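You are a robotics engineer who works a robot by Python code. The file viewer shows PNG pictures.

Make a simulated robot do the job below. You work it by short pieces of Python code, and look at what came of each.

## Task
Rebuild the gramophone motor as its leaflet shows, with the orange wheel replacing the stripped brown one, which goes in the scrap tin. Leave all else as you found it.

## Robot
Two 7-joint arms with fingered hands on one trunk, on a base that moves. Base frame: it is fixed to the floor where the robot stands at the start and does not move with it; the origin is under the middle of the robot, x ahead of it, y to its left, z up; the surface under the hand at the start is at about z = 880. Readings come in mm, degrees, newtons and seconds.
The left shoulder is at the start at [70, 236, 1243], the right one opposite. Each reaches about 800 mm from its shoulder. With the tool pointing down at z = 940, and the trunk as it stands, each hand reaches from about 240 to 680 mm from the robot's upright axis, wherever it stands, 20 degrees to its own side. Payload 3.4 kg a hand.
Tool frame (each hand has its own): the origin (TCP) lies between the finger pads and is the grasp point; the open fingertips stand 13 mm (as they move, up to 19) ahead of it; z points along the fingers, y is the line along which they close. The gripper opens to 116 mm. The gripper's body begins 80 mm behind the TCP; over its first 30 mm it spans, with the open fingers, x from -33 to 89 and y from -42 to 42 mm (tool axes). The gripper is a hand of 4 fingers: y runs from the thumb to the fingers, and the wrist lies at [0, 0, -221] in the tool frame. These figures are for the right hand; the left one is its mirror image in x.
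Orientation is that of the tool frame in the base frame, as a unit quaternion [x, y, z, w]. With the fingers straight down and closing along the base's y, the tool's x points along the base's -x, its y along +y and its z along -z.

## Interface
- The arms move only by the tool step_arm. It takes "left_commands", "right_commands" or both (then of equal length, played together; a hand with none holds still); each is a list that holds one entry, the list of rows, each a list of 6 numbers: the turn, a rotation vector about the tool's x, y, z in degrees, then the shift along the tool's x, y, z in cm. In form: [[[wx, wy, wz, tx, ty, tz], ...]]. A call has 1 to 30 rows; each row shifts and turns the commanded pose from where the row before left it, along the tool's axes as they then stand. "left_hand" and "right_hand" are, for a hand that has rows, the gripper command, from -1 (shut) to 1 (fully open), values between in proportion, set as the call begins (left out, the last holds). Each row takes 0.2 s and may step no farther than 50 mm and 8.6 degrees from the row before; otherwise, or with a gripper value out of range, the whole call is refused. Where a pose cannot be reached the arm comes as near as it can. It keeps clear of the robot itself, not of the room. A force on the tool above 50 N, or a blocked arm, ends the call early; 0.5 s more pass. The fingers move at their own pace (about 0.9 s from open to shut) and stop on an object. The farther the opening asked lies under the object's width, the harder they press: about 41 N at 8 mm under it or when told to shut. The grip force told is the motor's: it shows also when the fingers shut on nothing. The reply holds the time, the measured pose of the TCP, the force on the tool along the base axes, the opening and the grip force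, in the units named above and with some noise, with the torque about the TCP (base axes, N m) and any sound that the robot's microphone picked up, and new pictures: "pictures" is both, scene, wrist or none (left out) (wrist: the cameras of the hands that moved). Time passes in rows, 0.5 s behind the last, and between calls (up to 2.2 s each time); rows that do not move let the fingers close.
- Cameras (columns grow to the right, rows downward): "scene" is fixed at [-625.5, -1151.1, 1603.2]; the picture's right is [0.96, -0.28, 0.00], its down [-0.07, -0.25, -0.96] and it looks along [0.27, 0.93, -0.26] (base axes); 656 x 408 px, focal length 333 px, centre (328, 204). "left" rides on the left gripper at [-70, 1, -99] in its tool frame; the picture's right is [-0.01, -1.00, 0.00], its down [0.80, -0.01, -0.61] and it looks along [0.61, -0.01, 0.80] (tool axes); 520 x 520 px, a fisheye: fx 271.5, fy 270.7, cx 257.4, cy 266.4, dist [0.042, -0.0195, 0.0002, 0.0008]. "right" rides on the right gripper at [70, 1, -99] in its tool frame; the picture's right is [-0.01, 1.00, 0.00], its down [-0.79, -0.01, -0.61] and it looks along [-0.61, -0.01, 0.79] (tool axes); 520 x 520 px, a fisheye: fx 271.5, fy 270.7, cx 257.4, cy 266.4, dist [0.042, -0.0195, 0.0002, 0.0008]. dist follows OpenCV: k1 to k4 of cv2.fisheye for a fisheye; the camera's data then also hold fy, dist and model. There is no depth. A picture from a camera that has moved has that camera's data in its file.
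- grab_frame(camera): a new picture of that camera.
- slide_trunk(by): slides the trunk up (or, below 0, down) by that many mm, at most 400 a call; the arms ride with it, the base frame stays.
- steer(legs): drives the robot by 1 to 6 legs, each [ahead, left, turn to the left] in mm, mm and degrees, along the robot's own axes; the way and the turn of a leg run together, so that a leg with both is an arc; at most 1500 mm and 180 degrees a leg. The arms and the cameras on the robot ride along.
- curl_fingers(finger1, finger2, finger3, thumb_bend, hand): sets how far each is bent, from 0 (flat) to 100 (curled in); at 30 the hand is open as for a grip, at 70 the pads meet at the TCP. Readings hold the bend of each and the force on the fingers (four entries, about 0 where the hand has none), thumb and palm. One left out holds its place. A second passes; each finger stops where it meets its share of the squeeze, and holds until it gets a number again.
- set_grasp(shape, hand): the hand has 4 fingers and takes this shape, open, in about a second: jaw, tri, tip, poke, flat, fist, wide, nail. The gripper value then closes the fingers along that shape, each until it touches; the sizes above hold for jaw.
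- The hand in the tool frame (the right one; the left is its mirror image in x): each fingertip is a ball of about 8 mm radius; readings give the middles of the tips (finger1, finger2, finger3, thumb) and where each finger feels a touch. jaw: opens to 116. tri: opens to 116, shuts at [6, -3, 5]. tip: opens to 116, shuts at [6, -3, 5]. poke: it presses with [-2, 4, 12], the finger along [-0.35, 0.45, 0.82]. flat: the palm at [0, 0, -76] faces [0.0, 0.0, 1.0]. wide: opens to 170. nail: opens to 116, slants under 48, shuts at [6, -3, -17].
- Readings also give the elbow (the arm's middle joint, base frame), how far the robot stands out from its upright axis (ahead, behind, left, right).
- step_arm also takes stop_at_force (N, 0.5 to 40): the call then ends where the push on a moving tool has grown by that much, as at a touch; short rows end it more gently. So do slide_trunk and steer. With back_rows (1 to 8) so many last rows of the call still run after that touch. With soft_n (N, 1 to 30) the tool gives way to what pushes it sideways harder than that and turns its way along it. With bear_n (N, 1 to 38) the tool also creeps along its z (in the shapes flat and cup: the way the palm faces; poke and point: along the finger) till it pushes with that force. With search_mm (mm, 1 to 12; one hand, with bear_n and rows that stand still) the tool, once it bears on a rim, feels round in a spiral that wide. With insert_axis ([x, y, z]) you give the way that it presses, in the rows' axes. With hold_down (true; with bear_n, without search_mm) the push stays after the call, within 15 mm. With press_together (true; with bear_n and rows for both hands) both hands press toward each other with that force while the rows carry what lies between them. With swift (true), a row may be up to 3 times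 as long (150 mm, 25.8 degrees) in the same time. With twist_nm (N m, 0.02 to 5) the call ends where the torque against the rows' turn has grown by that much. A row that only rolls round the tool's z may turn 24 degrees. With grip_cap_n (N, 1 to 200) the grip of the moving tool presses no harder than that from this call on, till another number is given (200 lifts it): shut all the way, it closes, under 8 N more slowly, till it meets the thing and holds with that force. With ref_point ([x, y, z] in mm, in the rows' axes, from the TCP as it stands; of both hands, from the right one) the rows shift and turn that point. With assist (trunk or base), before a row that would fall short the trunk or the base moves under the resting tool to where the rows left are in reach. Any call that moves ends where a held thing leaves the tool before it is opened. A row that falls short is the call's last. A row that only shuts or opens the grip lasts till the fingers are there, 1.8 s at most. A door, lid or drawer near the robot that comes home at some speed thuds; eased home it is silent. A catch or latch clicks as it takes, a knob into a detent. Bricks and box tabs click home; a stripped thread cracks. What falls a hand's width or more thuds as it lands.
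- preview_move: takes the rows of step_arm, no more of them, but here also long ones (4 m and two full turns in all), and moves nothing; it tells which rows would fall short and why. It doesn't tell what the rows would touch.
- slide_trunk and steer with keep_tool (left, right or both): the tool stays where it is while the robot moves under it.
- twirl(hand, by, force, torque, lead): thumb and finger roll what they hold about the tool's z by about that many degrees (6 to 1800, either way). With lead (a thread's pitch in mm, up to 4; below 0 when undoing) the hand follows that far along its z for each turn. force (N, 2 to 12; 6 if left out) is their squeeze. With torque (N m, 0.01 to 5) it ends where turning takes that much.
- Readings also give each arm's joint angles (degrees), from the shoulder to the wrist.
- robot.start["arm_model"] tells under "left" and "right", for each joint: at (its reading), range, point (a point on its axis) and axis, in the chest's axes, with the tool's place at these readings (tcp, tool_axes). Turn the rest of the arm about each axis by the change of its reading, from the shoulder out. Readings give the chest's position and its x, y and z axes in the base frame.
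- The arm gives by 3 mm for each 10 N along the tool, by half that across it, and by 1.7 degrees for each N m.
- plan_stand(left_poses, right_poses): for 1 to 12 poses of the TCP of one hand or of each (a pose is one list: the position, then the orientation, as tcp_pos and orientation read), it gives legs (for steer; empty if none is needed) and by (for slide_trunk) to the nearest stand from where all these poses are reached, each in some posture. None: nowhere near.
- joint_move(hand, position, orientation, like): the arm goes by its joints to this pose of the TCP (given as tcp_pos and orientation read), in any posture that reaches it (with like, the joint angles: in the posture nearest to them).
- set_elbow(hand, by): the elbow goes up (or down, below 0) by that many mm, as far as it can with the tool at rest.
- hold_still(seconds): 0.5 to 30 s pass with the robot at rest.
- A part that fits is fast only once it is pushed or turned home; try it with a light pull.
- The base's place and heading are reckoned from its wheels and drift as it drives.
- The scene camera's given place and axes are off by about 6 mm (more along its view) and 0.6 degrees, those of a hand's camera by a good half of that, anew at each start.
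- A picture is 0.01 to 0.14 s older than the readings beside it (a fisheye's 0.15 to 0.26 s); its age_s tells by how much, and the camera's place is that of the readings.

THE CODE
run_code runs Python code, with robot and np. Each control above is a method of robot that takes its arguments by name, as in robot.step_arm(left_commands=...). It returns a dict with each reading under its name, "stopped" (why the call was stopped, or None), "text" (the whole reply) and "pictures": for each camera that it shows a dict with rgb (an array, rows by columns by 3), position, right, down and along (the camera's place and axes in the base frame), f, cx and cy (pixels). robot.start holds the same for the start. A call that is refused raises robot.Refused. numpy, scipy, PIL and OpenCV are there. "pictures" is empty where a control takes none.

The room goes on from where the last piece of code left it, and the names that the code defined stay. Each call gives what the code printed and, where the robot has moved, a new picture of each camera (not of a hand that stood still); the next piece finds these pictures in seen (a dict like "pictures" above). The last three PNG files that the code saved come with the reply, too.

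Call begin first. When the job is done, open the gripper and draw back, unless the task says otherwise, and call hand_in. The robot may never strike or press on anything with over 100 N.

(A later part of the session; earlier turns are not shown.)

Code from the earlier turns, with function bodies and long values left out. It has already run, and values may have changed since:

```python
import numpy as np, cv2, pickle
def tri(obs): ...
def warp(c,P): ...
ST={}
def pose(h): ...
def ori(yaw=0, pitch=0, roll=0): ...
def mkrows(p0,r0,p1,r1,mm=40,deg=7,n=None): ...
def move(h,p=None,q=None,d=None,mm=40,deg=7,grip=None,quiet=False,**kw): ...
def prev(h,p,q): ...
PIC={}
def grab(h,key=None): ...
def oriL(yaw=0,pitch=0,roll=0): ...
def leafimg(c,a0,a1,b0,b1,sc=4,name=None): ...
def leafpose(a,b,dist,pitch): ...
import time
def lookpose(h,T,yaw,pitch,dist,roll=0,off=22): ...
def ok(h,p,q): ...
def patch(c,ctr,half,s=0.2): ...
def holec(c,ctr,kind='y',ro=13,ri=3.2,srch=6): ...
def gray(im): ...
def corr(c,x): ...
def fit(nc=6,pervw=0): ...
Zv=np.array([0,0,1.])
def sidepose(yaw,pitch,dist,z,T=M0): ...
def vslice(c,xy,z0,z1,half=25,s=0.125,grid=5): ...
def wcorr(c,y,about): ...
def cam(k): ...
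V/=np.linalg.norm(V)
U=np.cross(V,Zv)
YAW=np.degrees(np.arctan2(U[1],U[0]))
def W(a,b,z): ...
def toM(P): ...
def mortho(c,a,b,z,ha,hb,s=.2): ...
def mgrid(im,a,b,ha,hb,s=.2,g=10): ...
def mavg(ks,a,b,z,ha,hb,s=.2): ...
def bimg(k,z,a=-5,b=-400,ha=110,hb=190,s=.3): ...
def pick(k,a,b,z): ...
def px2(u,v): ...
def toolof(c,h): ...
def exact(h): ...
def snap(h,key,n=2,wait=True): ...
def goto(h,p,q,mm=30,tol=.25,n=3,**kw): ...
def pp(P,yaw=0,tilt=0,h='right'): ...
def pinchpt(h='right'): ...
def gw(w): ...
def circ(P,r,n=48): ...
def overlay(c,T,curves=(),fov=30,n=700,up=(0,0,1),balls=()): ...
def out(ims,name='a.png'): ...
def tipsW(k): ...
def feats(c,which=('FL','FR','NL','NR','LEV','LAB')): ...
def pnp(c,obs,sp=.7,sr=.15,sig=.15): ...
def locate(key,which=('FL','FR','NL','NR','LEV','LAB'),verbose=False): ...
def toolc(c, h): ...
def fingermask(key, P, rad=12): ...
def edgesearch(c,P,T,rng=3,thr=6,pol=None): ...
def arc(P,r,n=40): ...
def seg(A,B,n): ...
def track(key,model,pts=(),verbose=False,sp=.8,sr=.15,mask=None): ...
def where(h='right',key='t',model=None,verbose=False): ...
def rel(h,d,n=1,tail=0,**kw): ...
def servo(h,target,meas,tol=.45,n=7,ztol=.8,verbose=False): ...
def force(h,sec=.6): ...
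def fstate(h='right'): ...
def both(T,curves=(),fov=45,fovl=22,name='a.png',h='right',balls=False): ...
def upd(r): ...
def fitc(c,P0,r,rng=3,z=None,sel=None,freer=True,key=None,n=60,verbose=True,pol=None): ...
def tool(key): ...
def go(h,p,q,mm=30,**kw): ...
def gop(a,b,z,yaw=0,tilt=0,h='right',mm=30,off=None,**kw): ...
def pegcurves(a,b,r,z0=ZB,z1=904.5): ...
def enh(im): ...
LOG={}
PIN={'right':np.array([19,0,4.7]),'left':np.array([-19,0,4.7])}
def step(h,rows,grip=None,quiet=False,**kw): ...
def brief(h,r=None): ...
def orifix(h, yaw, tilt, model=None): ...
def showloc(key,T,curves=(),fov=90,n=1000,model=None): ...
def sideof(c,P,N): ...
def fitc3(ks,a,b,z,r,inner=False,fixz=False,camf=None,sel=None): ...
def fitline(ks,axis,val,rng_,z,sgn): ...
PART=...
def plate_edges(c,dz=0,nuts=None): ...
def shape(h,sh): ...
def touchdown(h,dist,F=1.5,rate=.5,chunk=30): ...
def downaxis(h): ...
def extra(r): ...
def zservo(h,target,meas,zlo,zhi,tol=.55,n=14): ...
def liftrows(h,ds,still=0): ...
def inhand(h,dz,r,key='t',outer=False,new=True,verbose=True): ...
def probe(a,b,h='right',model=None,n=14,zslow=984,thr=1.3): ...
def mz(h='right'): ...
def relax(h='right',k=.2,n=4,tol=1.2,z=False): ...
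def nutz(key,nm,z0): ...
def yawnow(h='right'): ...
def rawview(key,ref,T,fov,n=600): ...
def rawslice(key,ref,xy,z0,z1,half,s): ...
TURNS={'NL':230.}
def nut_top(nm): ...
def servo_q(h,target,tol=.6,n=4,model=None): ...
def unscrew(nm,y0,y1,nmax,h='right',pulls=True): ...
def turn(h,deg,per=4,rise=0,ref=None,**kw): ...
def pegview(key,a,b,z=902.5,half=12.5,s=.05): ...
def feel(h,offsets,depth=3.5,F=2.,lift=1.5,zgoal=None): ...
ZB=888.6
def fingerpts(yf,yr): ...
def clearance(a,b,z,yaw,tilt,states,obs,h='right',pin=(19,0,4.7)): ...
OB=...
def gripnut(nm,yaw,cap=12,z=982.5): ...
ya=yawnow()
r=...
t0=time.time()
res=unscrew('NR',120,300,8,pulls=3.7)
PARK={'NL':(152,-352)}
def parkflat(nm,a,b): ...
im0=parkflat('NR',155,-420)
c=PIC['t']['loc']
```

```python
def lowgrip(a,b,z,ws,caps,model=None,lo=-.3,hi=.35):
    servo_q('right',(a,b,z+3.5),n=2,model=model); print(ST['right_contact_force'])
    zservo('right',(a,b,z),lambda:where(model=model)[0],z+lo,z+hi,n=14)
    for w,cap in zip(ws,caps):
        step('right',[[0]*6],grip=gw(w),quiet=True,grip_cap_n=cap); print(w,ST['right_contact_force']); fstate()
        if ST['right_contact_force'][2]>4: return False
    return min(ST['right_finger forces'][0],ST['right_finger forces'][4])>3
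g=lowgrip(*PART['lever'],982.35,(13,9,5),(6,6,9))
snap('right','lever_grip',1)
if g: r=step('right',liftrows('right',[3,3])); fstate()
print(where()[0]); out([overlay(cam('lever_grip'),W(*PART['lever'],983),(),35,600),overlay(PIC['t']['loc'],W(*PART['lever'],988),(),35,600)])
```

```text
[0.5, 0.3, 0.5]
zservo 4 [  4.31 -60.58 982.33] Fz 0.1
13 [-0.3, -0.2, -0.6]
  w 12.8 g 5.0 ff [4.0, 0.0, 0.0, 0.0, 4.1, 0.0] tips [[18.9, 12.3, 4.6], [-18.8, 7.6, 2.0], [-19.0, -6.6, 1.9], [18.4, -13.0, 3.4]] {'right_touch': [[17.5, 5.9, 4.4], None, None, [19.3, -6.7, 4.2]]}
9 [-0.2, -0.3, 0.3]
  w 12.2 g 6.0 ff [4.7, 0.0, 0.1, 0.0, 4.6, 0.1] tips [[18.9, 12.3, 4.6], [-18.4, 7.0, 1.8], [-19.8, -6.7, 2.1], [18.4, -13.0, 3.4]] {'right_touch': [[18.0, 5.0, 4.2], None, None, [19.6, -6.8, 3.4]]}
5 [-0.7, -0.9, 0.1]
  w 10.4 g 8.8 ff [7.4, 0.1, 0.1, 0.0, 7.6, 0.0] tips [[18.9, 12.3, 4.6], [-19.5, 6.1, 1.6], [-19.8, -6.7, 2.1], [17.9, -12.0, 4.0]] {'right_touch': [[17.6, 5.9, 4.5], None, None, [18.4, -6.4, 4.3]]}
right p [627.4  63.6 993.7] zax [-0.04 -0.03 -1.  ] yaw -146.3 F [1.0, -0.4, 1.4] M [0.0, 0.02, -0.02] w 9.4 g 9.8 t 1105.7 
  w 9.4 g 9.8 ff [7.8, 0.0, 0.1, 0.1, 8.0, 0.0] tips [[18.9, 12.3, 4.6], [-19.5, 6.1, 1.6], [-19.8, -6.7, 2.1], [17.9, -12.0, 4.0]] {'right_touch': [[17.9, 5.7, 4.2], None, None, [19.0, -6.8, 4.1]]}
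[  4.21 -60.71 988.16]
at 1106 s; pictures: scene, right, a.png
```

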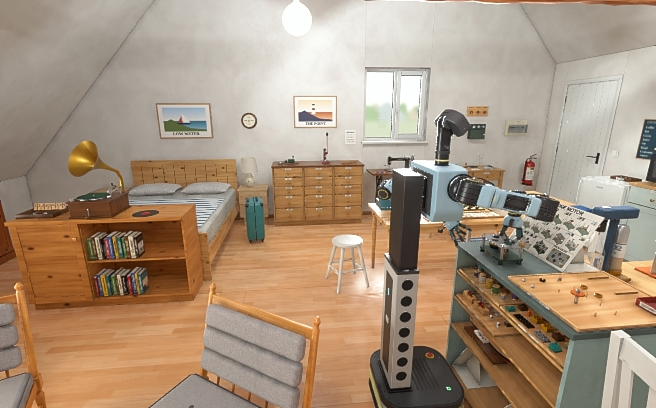

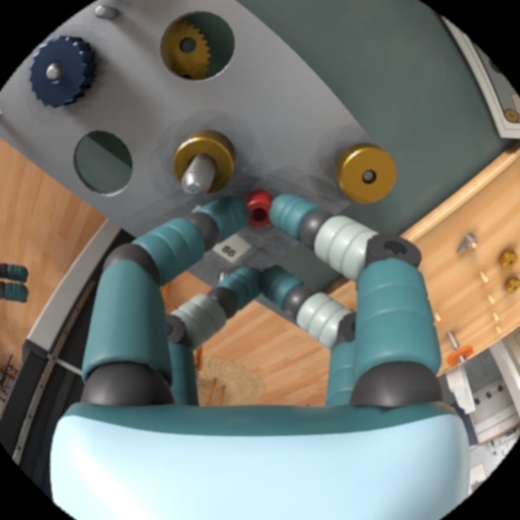

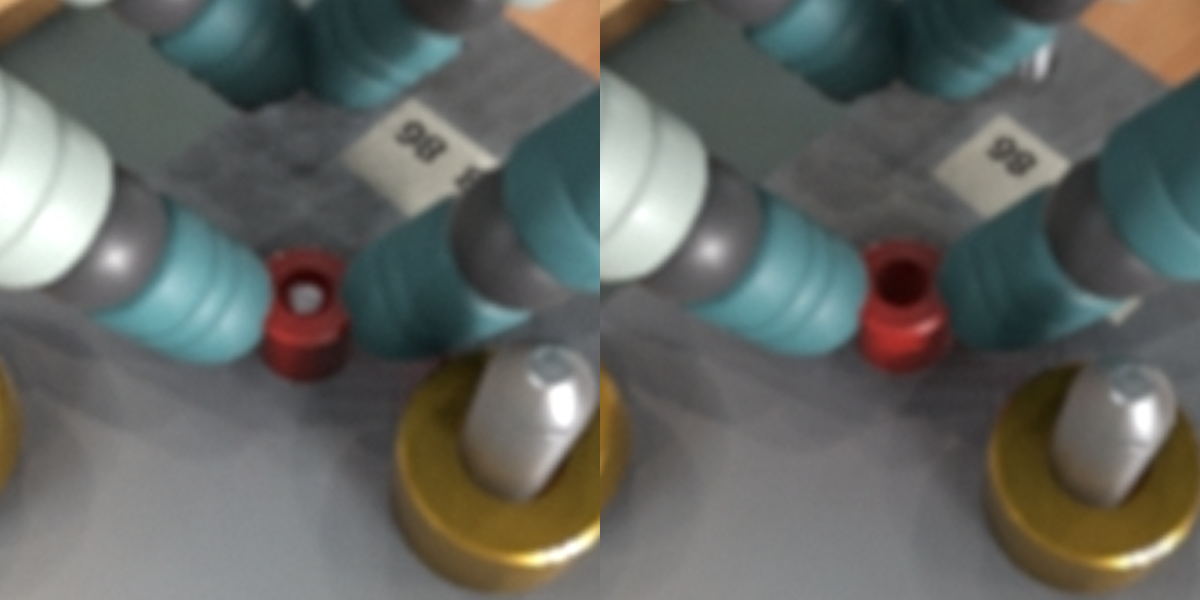

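```python
rel('right',(0,0,10),3,grip_cap_n=6); rel('right',(0,0,40),4); turn('right',0-yawnow(),8,world=True); fstate()
c=snap('right','lever_held'); p,q=tool('lever_held'); Pc=p+q.apply(PIN['right']); snap('left','tl',2,wait=False)
im0=overlay(c,Pc,(),30,500); im1=overlay(cam('tl'),Pc,(),14,500)
gop(-35,-370,1035,0,2); gop(-35,-370,925,0,2,mm=25); gop(-35,-370,906,0,2,mm=10)
hit=touchdown('right',14,F=1.5,rate=.6); LOG['lever_put']=pinchpt(); print(hit,LOG['lever_put'],ST['right_contact_force'])
rel('right',(0,0,.4)); step('right',[[0]*6]*2,grip=gw(24),quiet=True); rel('right',(0,0,25),3)
c=snap('right','lever_parked'); Ph,rh=fitc(c,W(-35,-370,ZB+11),3.2,rng=6); PARK['lever']=tuple(toM(Ph)[:2])
out([im0,im1,overlay(c,W(-35,-370,895),[circ(Ph,rh)],35,500)]); gop(-35,-370,1035)
```

```text
w 10.3 g 5.7 ff [4.9, 0.1, 0.0, 0.0, 5.1, 0.0] tips [[18.9, 12.3, 4.6], [-19.1, 7.1, 2.0], [-19.8, -6.7, 2.1], [18.1, -13.2, 3.9]] {'right_touch': [[17.9, 6.0, 4.5], None, None, [19.1, -7.0, 3.8]]}
  STOP: stopped in row 18 (right hand): the force on the tool changed by as much as was asked; the commanded pose now 
True [ -34.44 -370.37  900.03] [-0.2, 0.2, 1.5]
fitc [ -33.45 -372.46  899.6 ] r 3.21 n 60 med 0.04
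at 1130 s; pictures: scene, right, a.png
```

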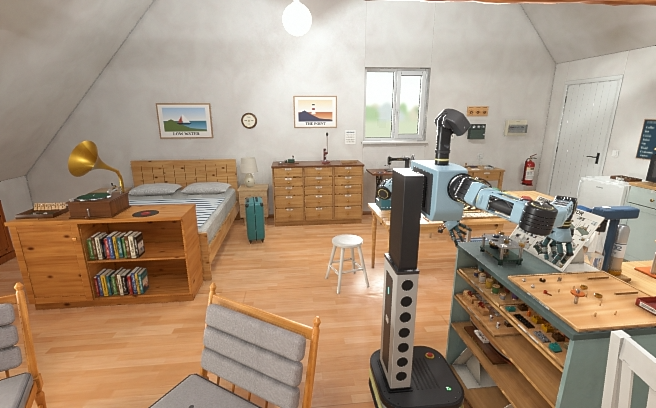

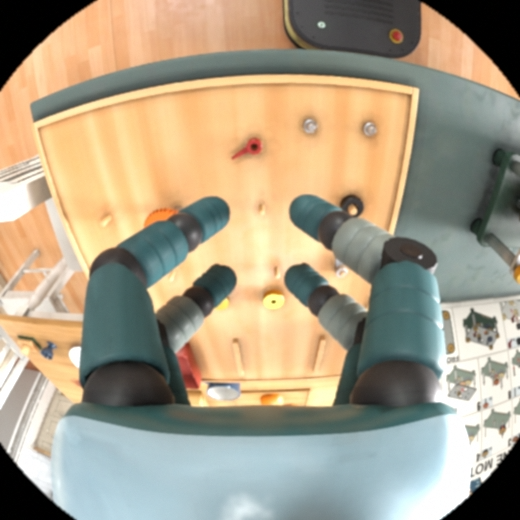

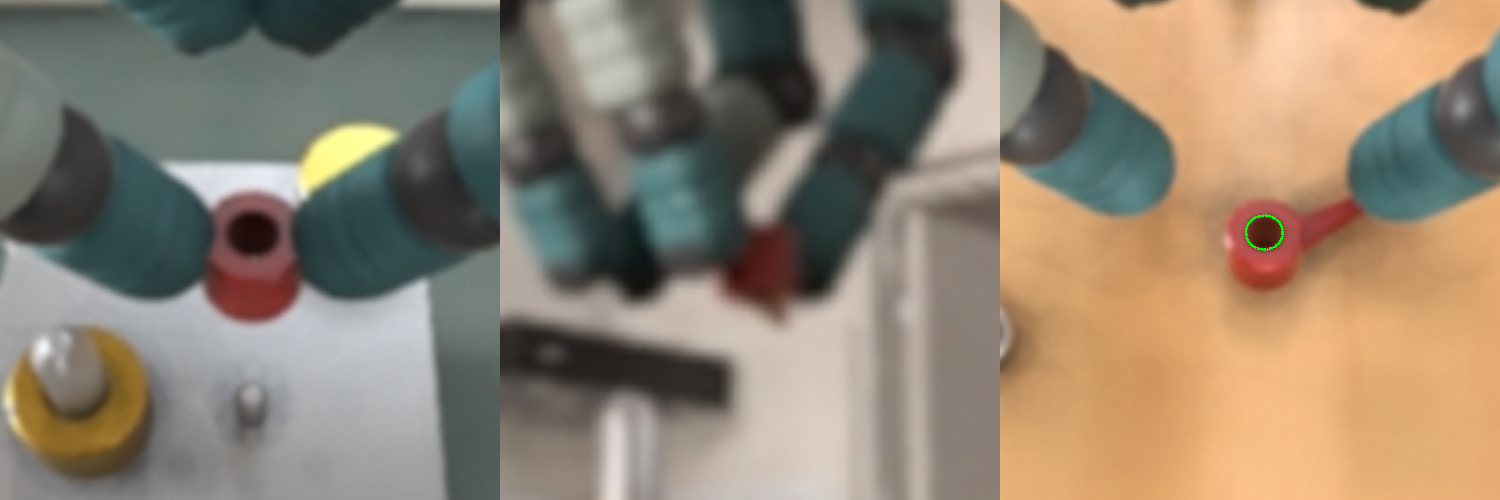

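```python
import inspect
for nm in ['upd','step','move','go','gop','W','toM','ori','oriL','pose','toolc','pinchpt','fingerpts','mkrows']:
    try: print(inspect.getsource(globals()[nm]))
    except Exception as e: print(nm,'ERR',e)
OB.pop('NR',None)
for nm in ('FR','FL'):
    obs={k:v for k,v in OB.items() if k!=nm}
    print(nm,[(y,clearance(*PART[nm],982.5,y,0,[(24.5,24.5),(20,12)],obs)) for y in range(-20,320,15)])
```

```text
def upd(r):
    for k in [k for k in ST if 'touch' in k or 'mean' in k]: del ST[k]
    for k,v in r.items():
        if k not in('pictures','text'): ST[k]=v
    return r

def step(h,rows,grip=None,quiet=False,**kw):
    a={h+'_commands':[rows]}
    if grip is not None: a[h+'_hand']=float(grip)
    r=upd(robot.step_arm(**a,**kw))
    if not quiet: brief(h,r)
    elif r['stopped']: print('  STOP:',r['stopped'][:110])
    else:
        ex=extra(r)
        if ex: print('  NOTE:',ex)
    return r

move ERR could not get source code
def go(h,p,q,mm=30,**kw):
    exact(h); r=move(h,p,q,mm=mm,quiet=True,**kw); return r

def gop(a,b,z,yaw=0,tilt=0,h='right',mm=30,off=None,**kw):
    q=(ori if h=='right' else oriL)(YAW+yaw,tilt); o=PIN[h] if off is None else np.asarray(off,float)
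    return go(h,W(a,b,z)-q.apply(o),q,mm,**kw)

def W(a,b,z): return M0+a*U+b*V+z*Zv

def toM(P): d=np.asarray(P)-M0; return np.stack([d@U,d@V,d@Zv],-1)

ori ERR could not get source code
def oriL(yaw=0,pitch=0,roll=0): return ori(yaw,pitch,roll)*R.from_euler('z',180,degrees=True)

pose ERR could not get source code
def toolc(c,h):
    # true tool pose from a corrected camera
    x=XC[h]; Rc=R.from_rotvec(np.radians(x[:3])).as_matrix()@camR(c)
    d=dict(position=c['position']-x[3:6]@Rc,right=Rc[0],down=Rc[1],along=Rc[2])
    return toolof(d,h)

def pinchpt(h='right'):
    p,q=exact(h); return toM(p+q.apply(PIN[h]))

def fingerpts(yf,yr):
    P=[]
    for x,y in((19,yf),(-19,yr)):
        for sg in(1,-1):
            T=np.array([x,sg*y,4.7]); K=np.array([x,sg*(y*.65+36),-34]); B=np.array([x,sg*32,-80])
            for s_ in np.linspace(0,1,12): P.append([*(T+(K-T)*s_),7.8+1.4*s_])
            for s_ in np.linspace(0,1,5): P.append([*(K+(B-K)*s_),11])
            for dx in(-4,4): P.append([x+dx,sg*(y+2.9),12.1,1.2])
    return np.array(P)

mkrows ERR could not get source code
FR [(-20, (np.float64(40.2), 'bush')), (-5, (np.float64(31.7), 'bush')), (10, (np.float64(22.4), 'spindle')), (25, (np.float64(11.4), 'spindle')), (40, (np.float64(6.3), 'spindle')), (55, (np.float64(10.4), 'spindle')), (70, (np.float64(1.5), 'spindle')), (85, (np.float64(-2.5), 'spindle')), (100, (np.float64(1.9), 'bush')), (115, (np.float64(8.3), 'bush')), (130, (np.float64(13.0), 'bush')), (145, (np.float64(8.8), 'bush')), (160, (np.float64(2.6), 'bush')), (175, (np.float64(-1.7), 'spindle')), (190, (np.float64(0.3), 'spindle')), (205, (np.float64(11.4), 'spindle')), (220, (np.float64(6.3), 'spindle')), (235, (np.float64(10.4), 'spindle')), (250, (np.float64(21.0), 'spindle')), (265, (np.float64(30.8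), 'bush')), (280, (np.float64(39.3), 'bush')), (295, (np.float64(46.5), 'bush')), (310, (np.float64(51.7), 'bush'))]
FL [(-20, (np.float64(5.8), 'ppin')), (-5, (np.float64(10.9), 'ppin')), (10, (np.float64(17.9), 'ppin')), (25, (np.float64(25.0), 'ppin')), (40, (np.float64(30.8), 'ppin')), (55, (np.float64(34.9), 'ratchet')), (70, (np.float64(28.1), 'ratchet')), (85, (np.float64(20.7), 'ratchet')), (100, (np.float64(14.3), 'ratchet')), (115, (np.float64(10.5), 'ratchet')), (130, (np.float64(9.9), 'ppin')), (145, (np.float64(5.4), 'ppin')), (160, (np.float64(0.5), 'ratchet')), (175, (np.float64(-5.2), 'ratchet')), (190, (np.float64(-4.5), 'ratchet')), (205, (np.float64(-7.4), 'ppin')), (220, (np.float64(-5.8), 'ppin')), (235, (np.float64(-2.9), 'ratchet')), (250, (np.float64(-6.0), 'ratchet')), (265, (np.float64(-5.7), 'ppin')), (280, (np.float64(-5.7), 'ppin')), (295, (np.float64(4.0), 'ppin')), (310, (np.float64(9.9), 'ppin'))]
at 1130 s; pictures: none, as the robot has not moved
```

```python
step('right',[[0]*6],grip=gw(34),quiet=True)
gop(-35,-200,1045,0,0)
gop(*PART['FR'],1045,0,0)
turn('right',210,8,world=True)
print(yawnow(), ST['right_joint angles'])
for y in (250,305):
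    q=ori(YAW+y,0); print(y, ok('right',W(*PART['FR'],983)-q.apply(PIN['right']),q))
gop(*PART['FR'],1020,210,0)
P,q=where(verbose=True); print(P)
out([showloc('t',W(*PART['FR'],985),fov=80,n=800)])
```

```text
210.13763416175942 [82.3, 23.7, -86.7, 93.5, -97.0, 90.5, -49.3]
250 True
305 True
track t [ 0.14  0.06  0.22 -0.68 -0.54  0.37] n 101 inl 97 med 0.14
[  47.35  -83.57 1019.83]
at 1142 s; pictures: scene, right, a.png
```

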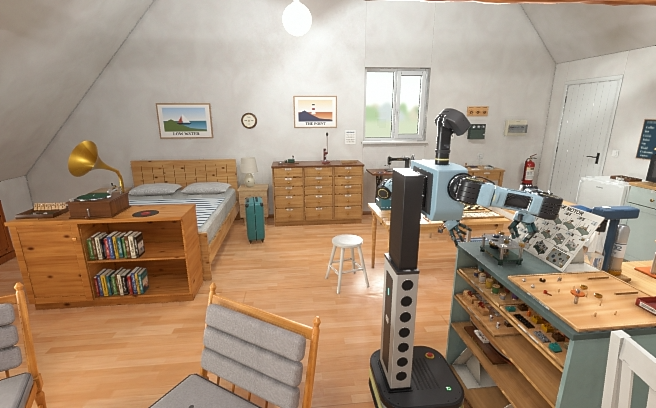

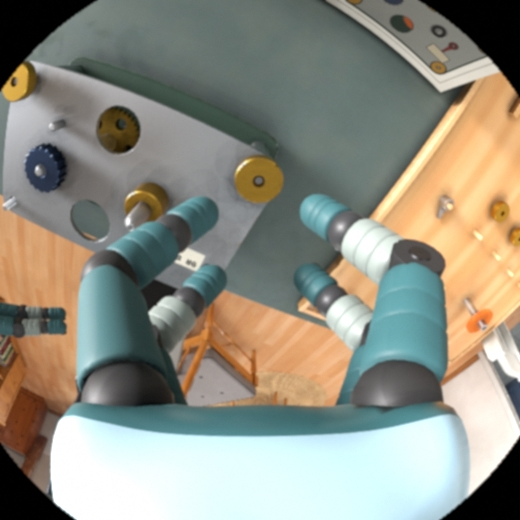

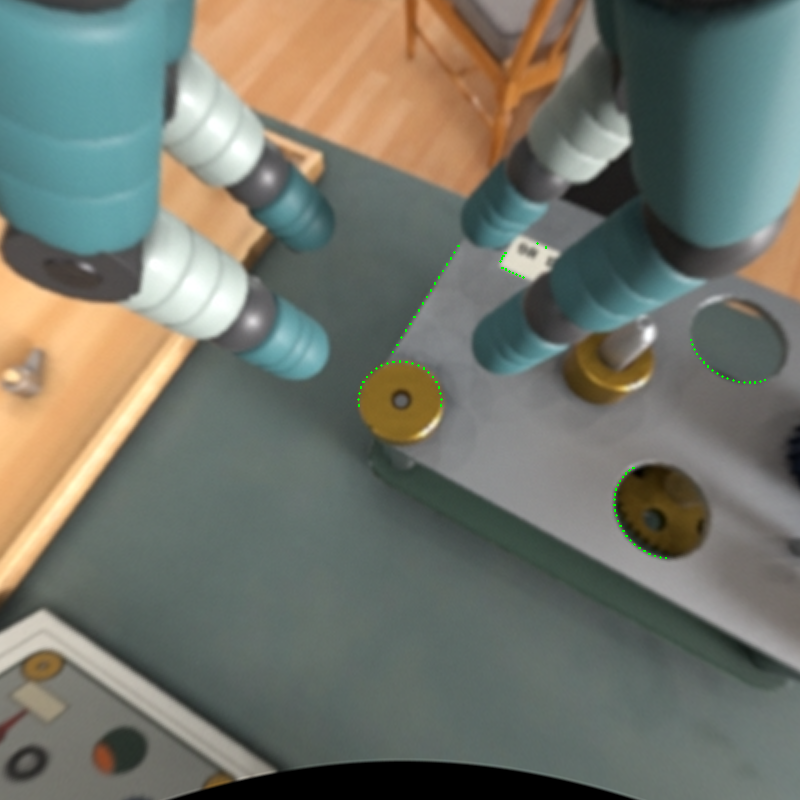

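```python
gripnut('FR',212)
ff=ST['right_finger forces']
if min(ff[0],ff[4])>3 and ST['right_contact_force'][2]<4:
    ya=yawnow(); TURNS['FR']=0
    for i in range(3):
        r=turn('right',10,2.5,twist_nm=.4); print(yawnow(),mz(),ST['right_contact_force'])
        if r['stopped']: break
    if not r['stopped']:
        r=turn('right',62,6,rise=.25,twist_nm=.3); print(yawnow(),mz(),ST['right_contact_force'])
    TURNS['FR']=yawnow()-ya
    fstate()
    step('right',[[0]*6],grip=gw(33),quiet=True)
print(TURNS)
```

```text
zservo: not met
zservo 8 [ 48.11 -82.96 981.85] Fz -0.4
[-0.8, 0.6, 0.6]
  w 21.4 g 11.7 ff [10.5, 0.0, 0.0, 0.0, 10.8, 0.0] tips [[19.0, 18.6, 4.1], [-18.6, 5.8, -0.2], [-20.1, -5.8, -0.1], [18.0, -19.5, 4.7]] {'right_touch': [[18.7, 11.7, 3.8], None, None, [19.4, -13.0, 4.5]]}
221.5165575987492 -0.016 [-0.8, 1.1, 0.6]
231.48527767652968 -0.03 [-0.8, 0.0, 0.2]
241.55215023832534 -0.094 [0.1, -0.4, 0.7]
303.82142483057686 -0.01 [1.6, 0.3, 0.1]
  w 19.6 g 12.1 ff [10.7, 0.0, 0.1, 0.0, 9.5, 0.1] tips [[19.0, 17.9, 4.3], [-19.4, 5.5, 0.8], [-19.6, -6.6, 0.8], [18.3, -17.4, 4.5]] {'right_touch': [[18.0, 12.7, 3.5], None, None, [19.1, -13.1, 4.0]]}
{'NL': np.float64(1664.0565986273145), 'NR': np.float64(1643.9039177769796), 'FR': np.float64(91.95113932100736)}
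at 1166 s; pictures: scene, right
```

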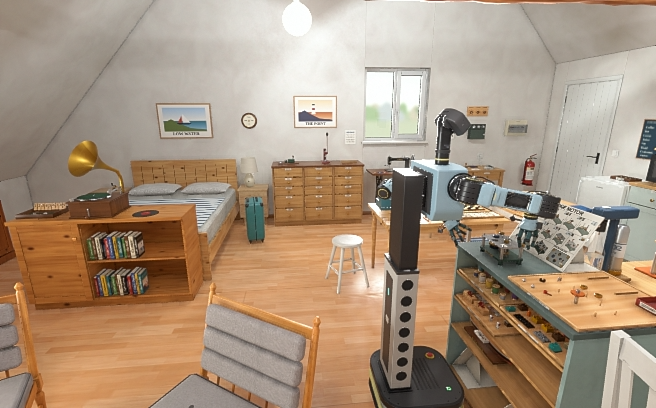

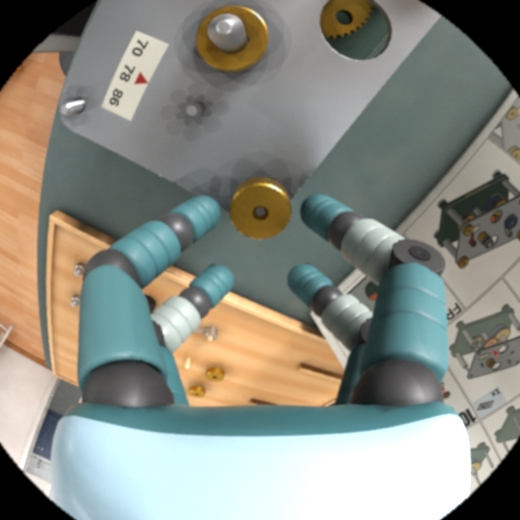

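```python
res=unscrew('FR',210,304,19,pulls=3.8); print(res)
```

```text
FR turns 0.52 F [-1.9  0.   2. ] Mz -0.033 pull 0.0 ff 6.3 e [0.26 0.41 0.01]
FR turns 0.78 F [0.8 0.8 1.2] Mz -0.02 pull 0.0 ff 7.1 e [ 0.31 -0.28  0.14]
FR turns 1.04 F [0.9 0.  0.4] Mz -0.024 pull 0.0 ff 6.9 e [-0.06  0.31 -0.21]
FR turns 1.30 F [ 0.5 -0.8  2. ] Mz -0.017 pull 0.0 ff 6.3 e [ 0.42  0.19 -0.53]
FR turns 1.56 F [-0.3  0.4  0. ] Mz -0.012 pull 0.0 ff 5.7 e [ 0.01 -0.02 -0.01]
FR turns 1.82 F [1.2 2.  0.6] Mz -0.014 pull 0.0 ff 7.3 e [ 0.19  0.13 -0.51]
FR turns 2.08 F [0.4 0.7 0.5] Mz -0.028 pull 0.0 ff 6.4 e [ 0.2   0.19 -0.43]
FR turns 2.34 F [ 1.3 -0.1  1.7] Mz -0.008 pull 0.0 ff 6.8 e [-0.33  0.24 -0.22]
FR turns 2.61 F [1.7 0.6 2.2] Mz -0.006 pull 0.0 ff 7.9 e [ 0.03 -0.09 -0.11]
FR turns 2.87 F [ 1.  -0.6  1.1] Mz -0.027 pull 0.0 ff 7.3 e [ 0.2   0.24 -0.19]
FR turns 3.13 F [-0.7 -0.5  0.4] Mz -0.036 pull 0.0 ff 6.8 e [-0.11  0.18  0.18]
FR turns 3.39 F [ 0.5 -0.1 -0.1] Mz -0.042 pull 0.0 ff 5.9 e [-0.04 -0.   -0.23]
FR turns 3.65 F [-0.8 -0.3  0.5] Mz -0.046 pull 0.0 ff 6.0 e [-0.02 -0.39 -0.07]
FR turns 3.91 F [-0.2  0.1  0.1] Mz -0.043 pull -3.6 ff 6.3 e [-0.5  -0.31 -0.33]
FR turns 4.17 F [2.3 1.  0.9] Mz 0.007 pull -2.4 ff 6.4 e [ 0.4  -0.46 -0.03]
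   more [-0.23  0.67 -0.5 ] [-1.1  0.4 -0.6] [[18.0, 11.9, 5.4], None, None, [18.9, -12.9, 4.8]]
FR turns 4.43
free?
at 1328 s; pictures: scene, right
```

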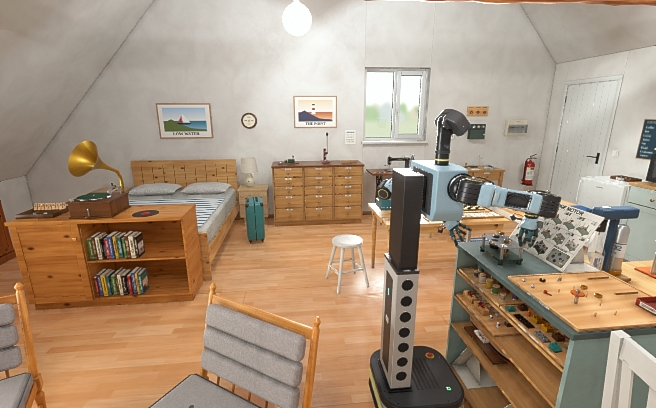

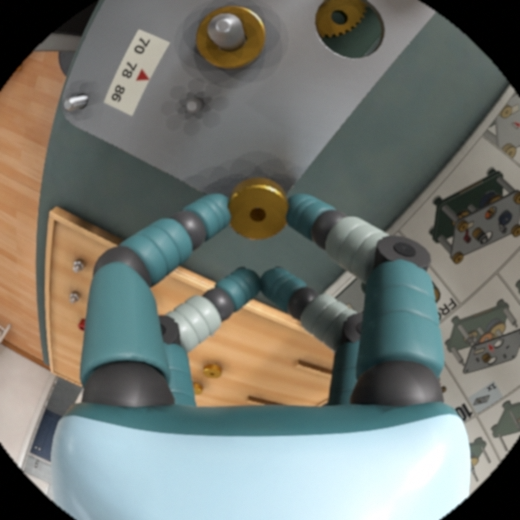

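```python
im=parkflat('FR',155,-285); 
if im is not None: out([im])
print(PARK); OB.pop('FR',None)
```

```text
w 18.2 g 7.0 ff [7.5, 0.0, 0.1, 0.0, 7.5, 0.0] tips [[18.8, 17.0, 4.5], [-18.9, 6.8, 0.5], [-18.5, -6.9, 0.9], [19.1, -19.4, 4.3]] {'right_touch': [[18.3, 11.5, 5.1], None, None, [19.0, -12.8, 4.9]]}
  STOP: stopped in row 16 (right hand): the force on the tool changed by as much as was asked; the commanded pose now 
True [ 155.19 -283.43  898.36] [-0.4, -0.4, -0.2]
fitc [ 155.78 -285.69  901.  ] r 3.14 n 60 med 0.03
{'NL': (152, -352), 'NR': (np.float64(153.93316583403595), np.float64(-420.82607749207665)), 'lever': (np.float64(-33.44984339029935), np.float64(-372.4602387619463)), 'FR': (np.float64(155.7764300479884), np.float64(-285.690251709065))}
at 1353 s; pictures: scene, right, a.png
```

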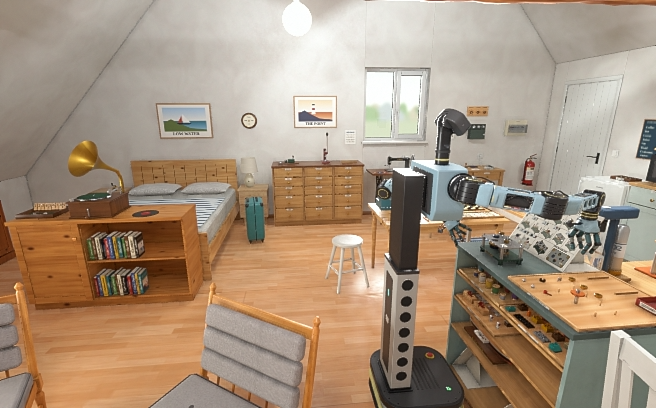

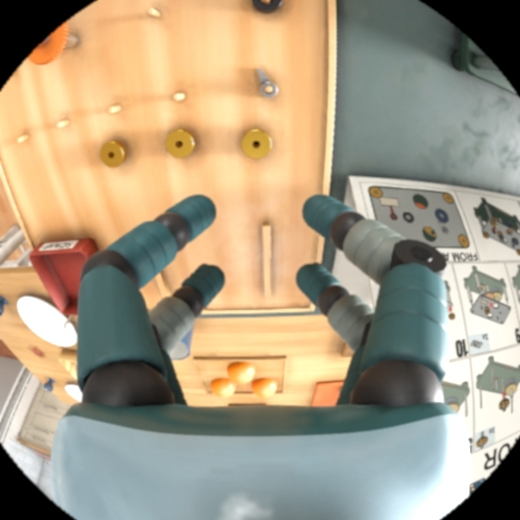

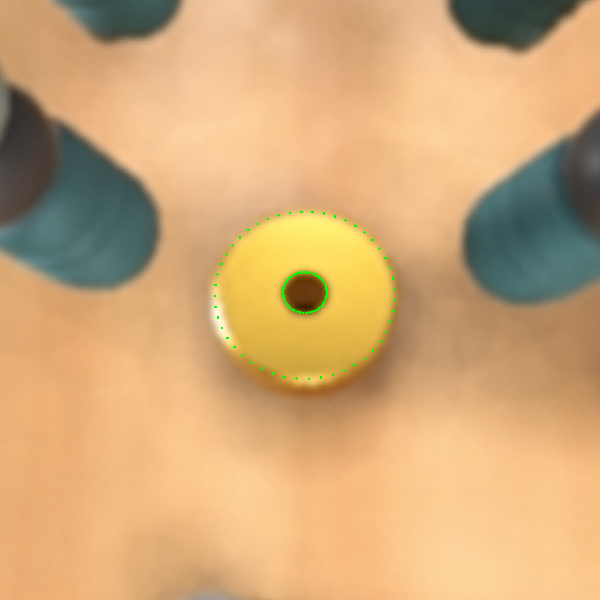

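```python
OB.update({'sNL':(-47.9,83,3,984.3),'sNR':(-47.9,-83,3,984.3),'sFR':(47.9,-83,3,984.3),'lpin':(4,-60.9,2.6,984)})
obs={k:v for k,v in OB.items() if k!='ratchet'}
for tl in (60,66,72):
    print(tl,[(y,)+tuple(clearance(*PART['ratchet'],981.2,y,tl,[(28,28),(23,14)],obs)) for y in range(-20,70,10)])
print(ST['right_joint angles'],ST['left_joint angles'])
for y in (0,10,20,30,45):
    for tl in (60,70):
        q=ori(YAW+y,tl); p=W(*PART['ratchet'],985)-q.apply(PIN['right'])
        print(y,tl,ok('right',p,q))
print([k for k in PIC])
```

```text
60 [(-20, np.float64(20.5), 'FL'), (-10, np.float64(16.7), 'sNL'), (0, np.float64(11.6), 'sNL'), (10, np.float64(5.7), 'sNL'), (20, np.float64(2.1), 'sNL'), (30, np.float64(1.5), 'spindle'), (40, np.float64(-0.2), 'spindle'), (50, np.float64(-2.2), 'spindle'), (60, np.float64(-3.6), 'spindle')]
66 [(-20, np.float64(19.0), 'sNL'), (-10, np.float64(12.8), 'sNL'), (0, np.float64(8.1), 'sNL'), (10, np.float64(2.4), 'sNL'), (20, np.float64(-0.4), 'sNL'), (30, np.float64(-1.1), 'bush'), (40, np.float64(-2.6), 'bush'), (50, np.float64(-3.7), 'spindle'), (60, np.float64(-7.4), 'spindle')]
72 [(-20, np.float64(15.2), 'sNL'), (-10, np.float64(9.3), 'sNL'), (0, np.float64(4.0), 'sNL'), (10, np.float64(-0.8), 'sNL'), (20, np.float64(-3.2), 'sNL'), (30, np.float64(-3.6), 'bush'), (40, np.float64(-6.5), 'bush'), (50, np.float64(-5.1), 'spindle'), (60, np.float64(-9.6), 'spindle')]
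[82.1, 31.0, -83.2, 59.1, -97.2, 88.6, 118.9] [-56.5, 42.5, 0.5, 143.6, 32.4, -32.7, -102.8]
right hand would fall short: row 5, 6, 7 (row 5: joint 5, 7 at its end (1 is at the shoulder); short by 6.0 mm and 1.0 degrees; another posture of the arm reaches the last pose; with assist the robot 
0 60 False
right hand would fall short: row 5, 6, 7 (row 5: joint 5, 7 at its end (1 is at the shoulder); short by 35.0 mm and 7.0 degrees; another posture of the arm reaches the last pose; with assist the robot
0 70 False
right hand would fall short: row 6, 7 (row 6: joint 5, 7 at its end (1 is at the shoulder); short by 45.0 mm and 7.0 degrees; another posture of the arm reaches the last pose; with assist the robot lo
10 60 False
right hand would fall short: row 6, 7, 8 (row 6: joint 5, 7 at its end (1 is at the shoulder); short by 36.0 mm and 7.0 degrees; another posture of the arm reaches the last pose; with assist the robot
10 70 False
right hand would fall short: row 6, 7 (row 6: joint 5, 7 at its end (1 is at the shoulder); short by 29.0 mm and 5.0 degrees; another posture of the arm reaches the last pose; with assist the robot lo
20 60 False
right hand would fall short: row 6, 7, 8 (row 6: joint 5, 7 at its end (1 is at the shoulder); short by 28.0 mm and 6.0 degrees; another posture of the arm reaches the last pose; with assist the robot
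20 70 False
right hand would fall short: row 6, 7 (row 6: joint 5, 7 at its end (1 is at the shoulder); short by 18.0 mm and 3.0 degrees; another posture of the arm reaches the last pose; with assist the robot lo
30 60 False
right hand would fall short: row 6, 7, 8 (row 6: joint 5, 7 at its end (1 is at the shoulder); short by 19.0 mm and 4.0 degrees; another posture of the arm reaches the last pose; with assist the robot
30 70 False
right hand would fall short: row 7, 8 (row 7: joint 5 at its end (1 is at the shoulder); short by 9.0 mm and 2.0 degrees; another posture of the arm reaches the last pose; with assist the robot looks 
45 60 False
right hand would fall short: row 7, 8, 9 (row 7: joint 5 at its end (1 is at the shoulder); short by 12.0 mm and 3.0 degrees; another posture of the arm reaches the last pose; with assist the robot lo
45 70 False
['L0', 'R0', 'Rs', 'S0', 'leaf1', 'leaf2', 'leaf3', 'leaf4', 'leaf5', 'leaf6', 'leaf7', 'm1', 'b1', 'ra0!', 'ra1', 'ra2', 'ra3', 'ra4', 'ra5', 'ra6', 'ra7', 'ra8', 'ra9', 'ra10', 'ra11', 'ra12', 'ra13', 'ra14', 'ra15', 'la0', 'la1', 'la2', 'la3', 'la4', 'la5', 'la6', 'la7', 'la8', 'la9', 'la10', 'la11', 'la12', 'la13', 'la14', 'sh_tip_26', 'sh_tip_0', 'sh_tri_26', 'sh_tri_0', 'sh_nail_26', 'sh_nail_0', 'ls0', 'ls1', 'ls2', 'rb0', 'rb1', 'rb2', 'rb3', 'rb4', 'rb5', 't', 'tl', 'collar_grip', 't2', 'collar_parked', 'ratchet_pre', 'ratchet_grip', 'nail42', 'tl42', 'nail26', 'tl26', 'pawl_pre', 'pawl_grip', 'pawl_parked', 'rt30', 'rt26', 'rt23', 'rt19', 'NL_parked', 'nr0', 'NR_parked', 'lever_grip', 'lever_held', 'lever_parked', 'FR_parked']
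at 1353 s; pictures: scene
```

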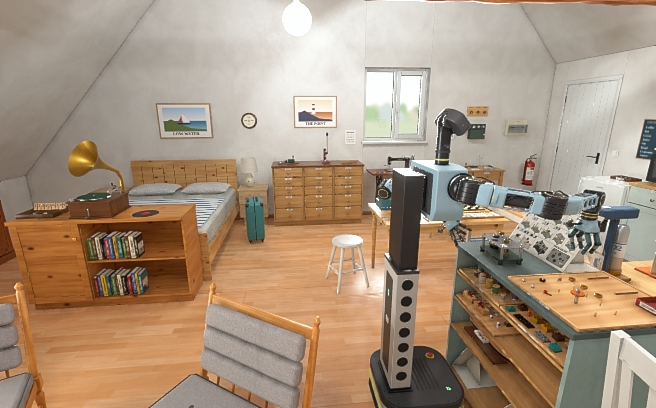

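```python
for tl in (60,66,72):
    print(tl,[(y,)+tuple(clearance(*PART['ratchet'],981.2,y,tl,[(28,28),(23,14)],obs)) for y in range(-120,0,10)])
for y in (-20,-40,-60,-90):
    for tl in (60,70):
        q=oriL(YAW+y,tl); p=W(*PART['ratchet'],985)-q.apply(PIN['left'])
        print(y,tl,ok('left',p,q))
out([PIC[k]['rgb'] for k in('leaf2','leaf3','leaf4')],'a.png')
out([PIC[k]['rgb'] for k in('leaf5','leaf6','leaf7')],'b.png')
```

```text
60 [(-120, np.float64(-5.2), 'ppin'), (-110, np.float64(-7.3), 'ppin'), (-100, np.float64(-7.9), 'ppin'), (-90, np.float64(-6.1), 'ppin'), (-80, np.float64(-1.7), 'ppin'), (-70, np.float64(0.1), 'FL'), (-60, np.float64(4.5), 'FL'), (-50, np.float64(10.0), 'FL'), (-40, np.float64(15.1), 'FL'), (-30, np.float64(17.7), 'FL'), (-20, np.float64(20.5), 'FL'), (-10, np.float64(16.7), 'sNL')]
66 [(-120, np.float64(-6.3), 'ppin'), (-110, np.float64(-8.0), 'ppin'), (-100, np.float64(-7.9), 'ppin'), (-90, np.float64(-6.1), 'ppin'), (-80, np.float64(-3.0), 'FL'), (-70, np.float64(-1.2), 'FL'), (-60, np.float64(4.3), 'FL'), (-50, np.float64(10.3), 'FL'), (-40, np.float64(15.3), 'FL'), (-30, np.float64(17.7), 'FL'), (-20, np.float64(19.0), 'sNL'), (-10, np.float64(12.8), 'sNL')]
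72 [(-120, np.float64(-7.2), 'ppin'), (-110, np.float64(-8.1), 'ppin'), (-100, np.float64(-7.9), 'ppin'), (-90, np.float64(-6.1), 'ppin'), (-80, np.float64(-5.3), 'FL'), (-70, np.float64(-2.6), 'FL'), (-60, np.float64(4.2), 'FL'), (-50, np.float64(10.5), 'FL'), (-40, np.float64(15.5), 'FL'), (-30, np.float64(17.8), 'FL'), (-20, np.float64(15.2), 'sNL'), (-10, np.float64(9.3), 'sNL')]
-20 60 True
-20 70 True
-40 60 True
-40 70 True
-60 60 True
-60 70 True
-90 60 True
-90 70 True
at 1353 s; pictures: scene, a.png, b.png
```

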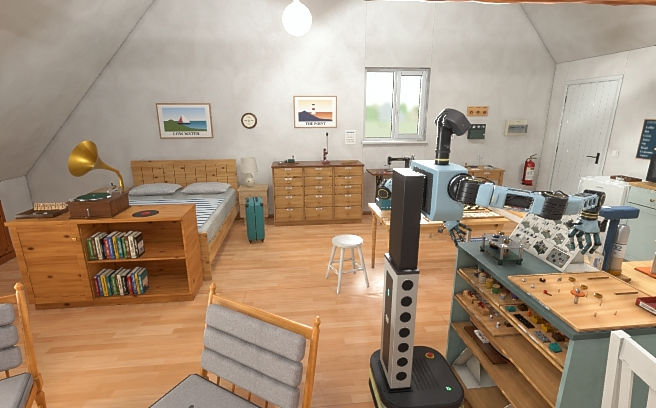

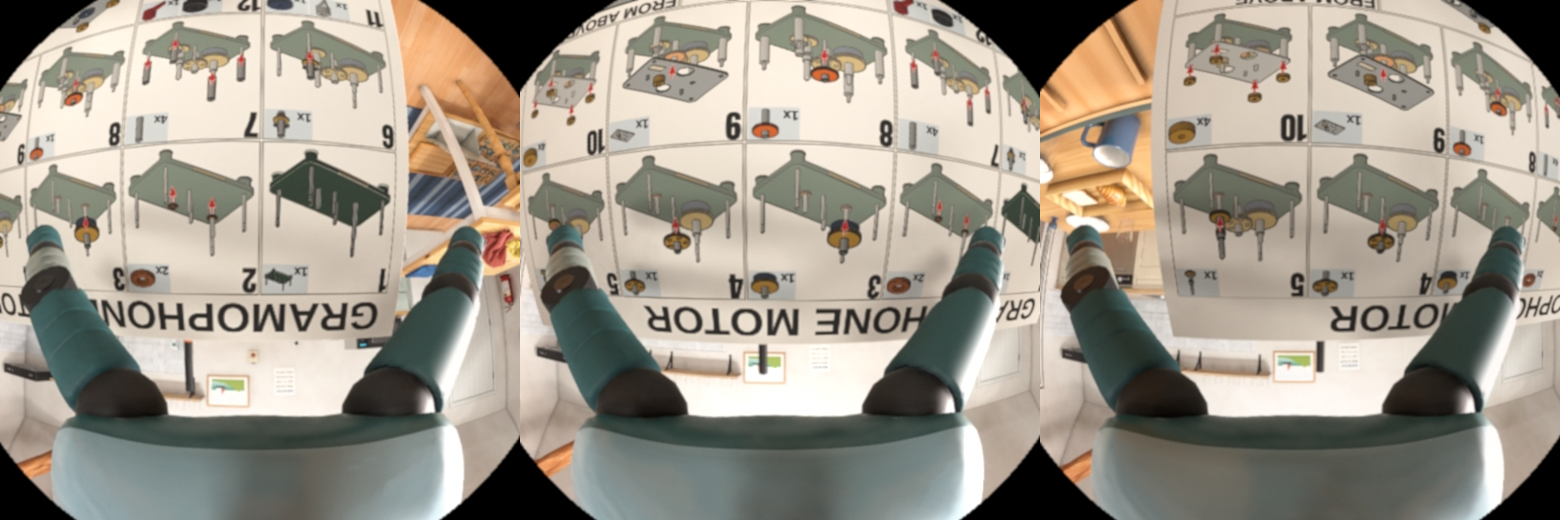

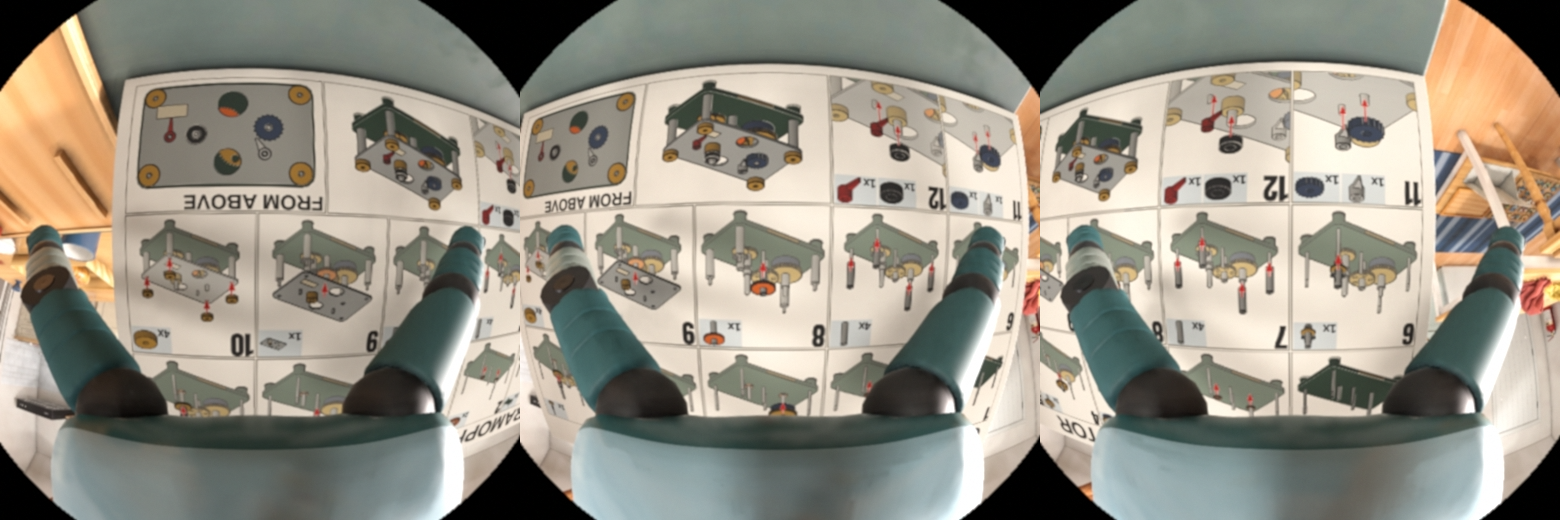

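```python
TR=W(*PART['ratchet'],980)
gop(60,-150,1075,0,0)
turn('right',120,8,world=True)
for y,tl in((130,20),(130,10),(120,0)):
    p,q=lookpose('right',TR,YAW+y,tl,200,off=8)
    print(y,tl,toM(p),ok('right',p,q))
print(toM(pose('left')[0]))
rel('left',(-25,20,60),3)
shape('left','tip'); step('left',[[0]*6],grip=gw(42),quiet=True,grip_cap_n=6)
print(ST['left_fingertips'])
gop(-4-70*.866,47.6+70*.5,1020,-30,70,h='left',mm=15)
print(pinchpt('left'),ST['left_joint angles'])
```

```text
130 20 [  -6.98   52.64 1087.5 ] True
130 10 [ -18.92   66.88 1084.87] True
120 0 [ -24.27   84.62 1079.05] True
[-136.88  108.79  943.6 ]
  NOTE: left hand out of reach, approached as far as the arm can: row 1 (row 1: joint 4 at its end (1 is at the shoulder); short by 21.0 mm and 0.0 degrees)
[[-18.7, 29.0, 5.2], [19.7, 29.3, 4.9], [18.9, -29.0, 4.7], [-19.2, -29.0, 5.4]]
  NOTE: left hand out of reach, approached as far as the arm can: row 2 (row 2: joint 4 at its end (1 is at the shoulder); short by 14.0 mm and 3.0 degrees)
[-133.79  109.66  938.75] [-55.8, 42.0, 0.6, 143.9, 32.6, -31.1, -102.3]
at 1363 s; pictures: scene, right, left
```

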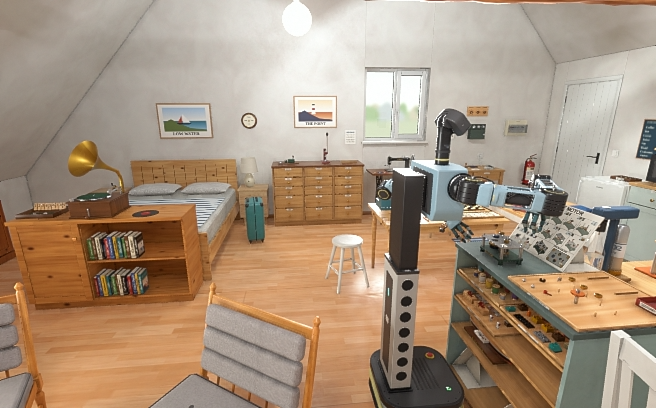

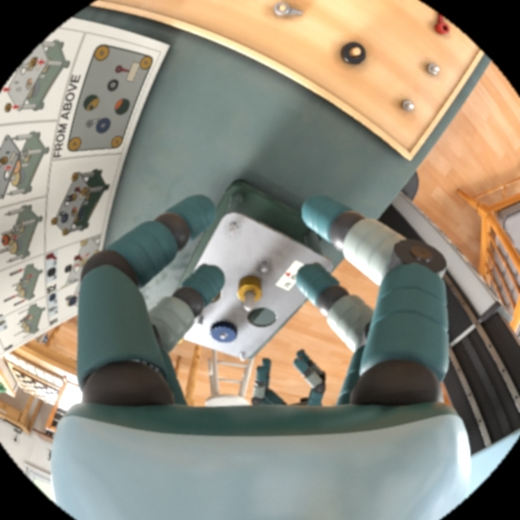

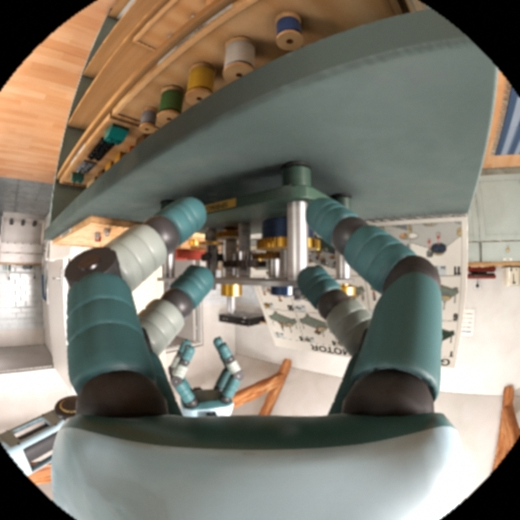

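```python
p0,q0=pose('left'); wr=p0+q0.apply([0,0,-221]); print(toM(wr))
q=oriL(YAW-40,70); wr2=wr+8*U+12*V-4*Zv; p=wr2-q.apply([0,0,-221])
print(toM(p+q.apply(PIN['left'])), ok('left',p,q))
if ok('left',p,q): go('left',p,q,mm=12)
print(pinchpt('left'),ST['left_joint angles'])
p,q=lookpose('right',TR,YAW+135,25,215,off=5); print(toM(p))
if ok('right',p,q): go('right',p,q,mm=20)
```

```text
[-262.2   210.87 1095.49]
[-96.71  90.72 996.44] True
[-94.36  91.94 996.3 ] [-55.6, 53.2, 1.3, 141.8, 42.5, -6.6, -104.2]
[  -1.77   46.74 1106.05]
at 1368 s; pictures: scene, right, left
```

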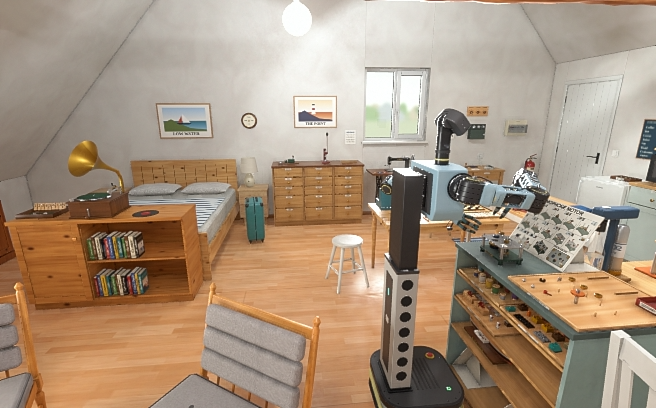

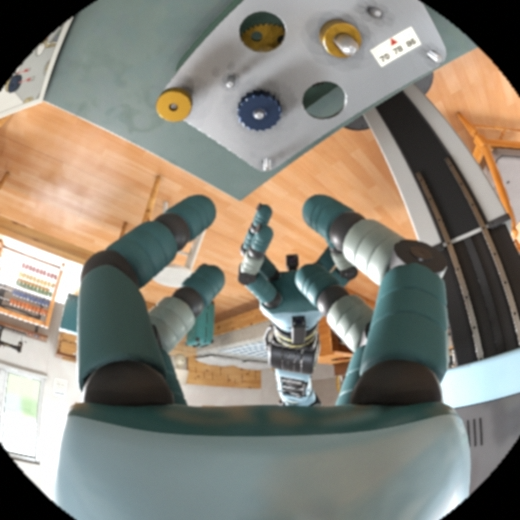

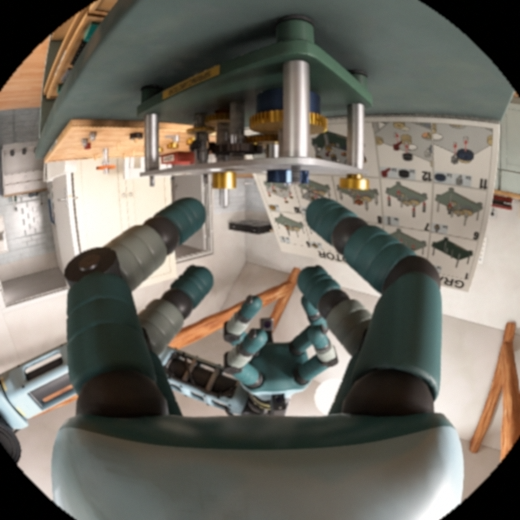

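```python
rel('right',(12,-12,6),2)
gop(-60,78,1003,-35,70,h='left',mm=10)
gop(-4,47.6,1000,-30,70,h='left',mm=10)
print(pinchpt('left'),ST['left_joint angles'],ST['left_contact_force'])
cl=snap('left','tl'); cr=snap('right','t',wait=False); cr=track('t',plate_edges,verbose=True)
def tipsL():
    p,q=exact('left'); return [(p+q.apply(t),7.8) for t in np.array(ST['left_fingertips'],float)]
cv=[circ(W(*PART['ratchet'],982.7),15.7),circ(W(*PART['ratchet'],973),15.7),circ(W(*PART['FL'],985.4),12.85),circ(W(3,-31.1,989),11.7)]
out([overlay(cl,TR,cv,60,800),overlay(cr,TR,cv,45,800,balls=tipsL())])
```

```text
[ -4.48  47.12 999.29] [-28.2, 20.0, -13.4, 134.4, 24.1, -32.4, -104.0] [-0.5, -0.3, -0.5]
track t [ 0.12 -0.04  0.14  0.35 -0.41  0.58] n 141 inl 128 med 0.12
at 1372 s; pictures: scene, right, left, a.png
```

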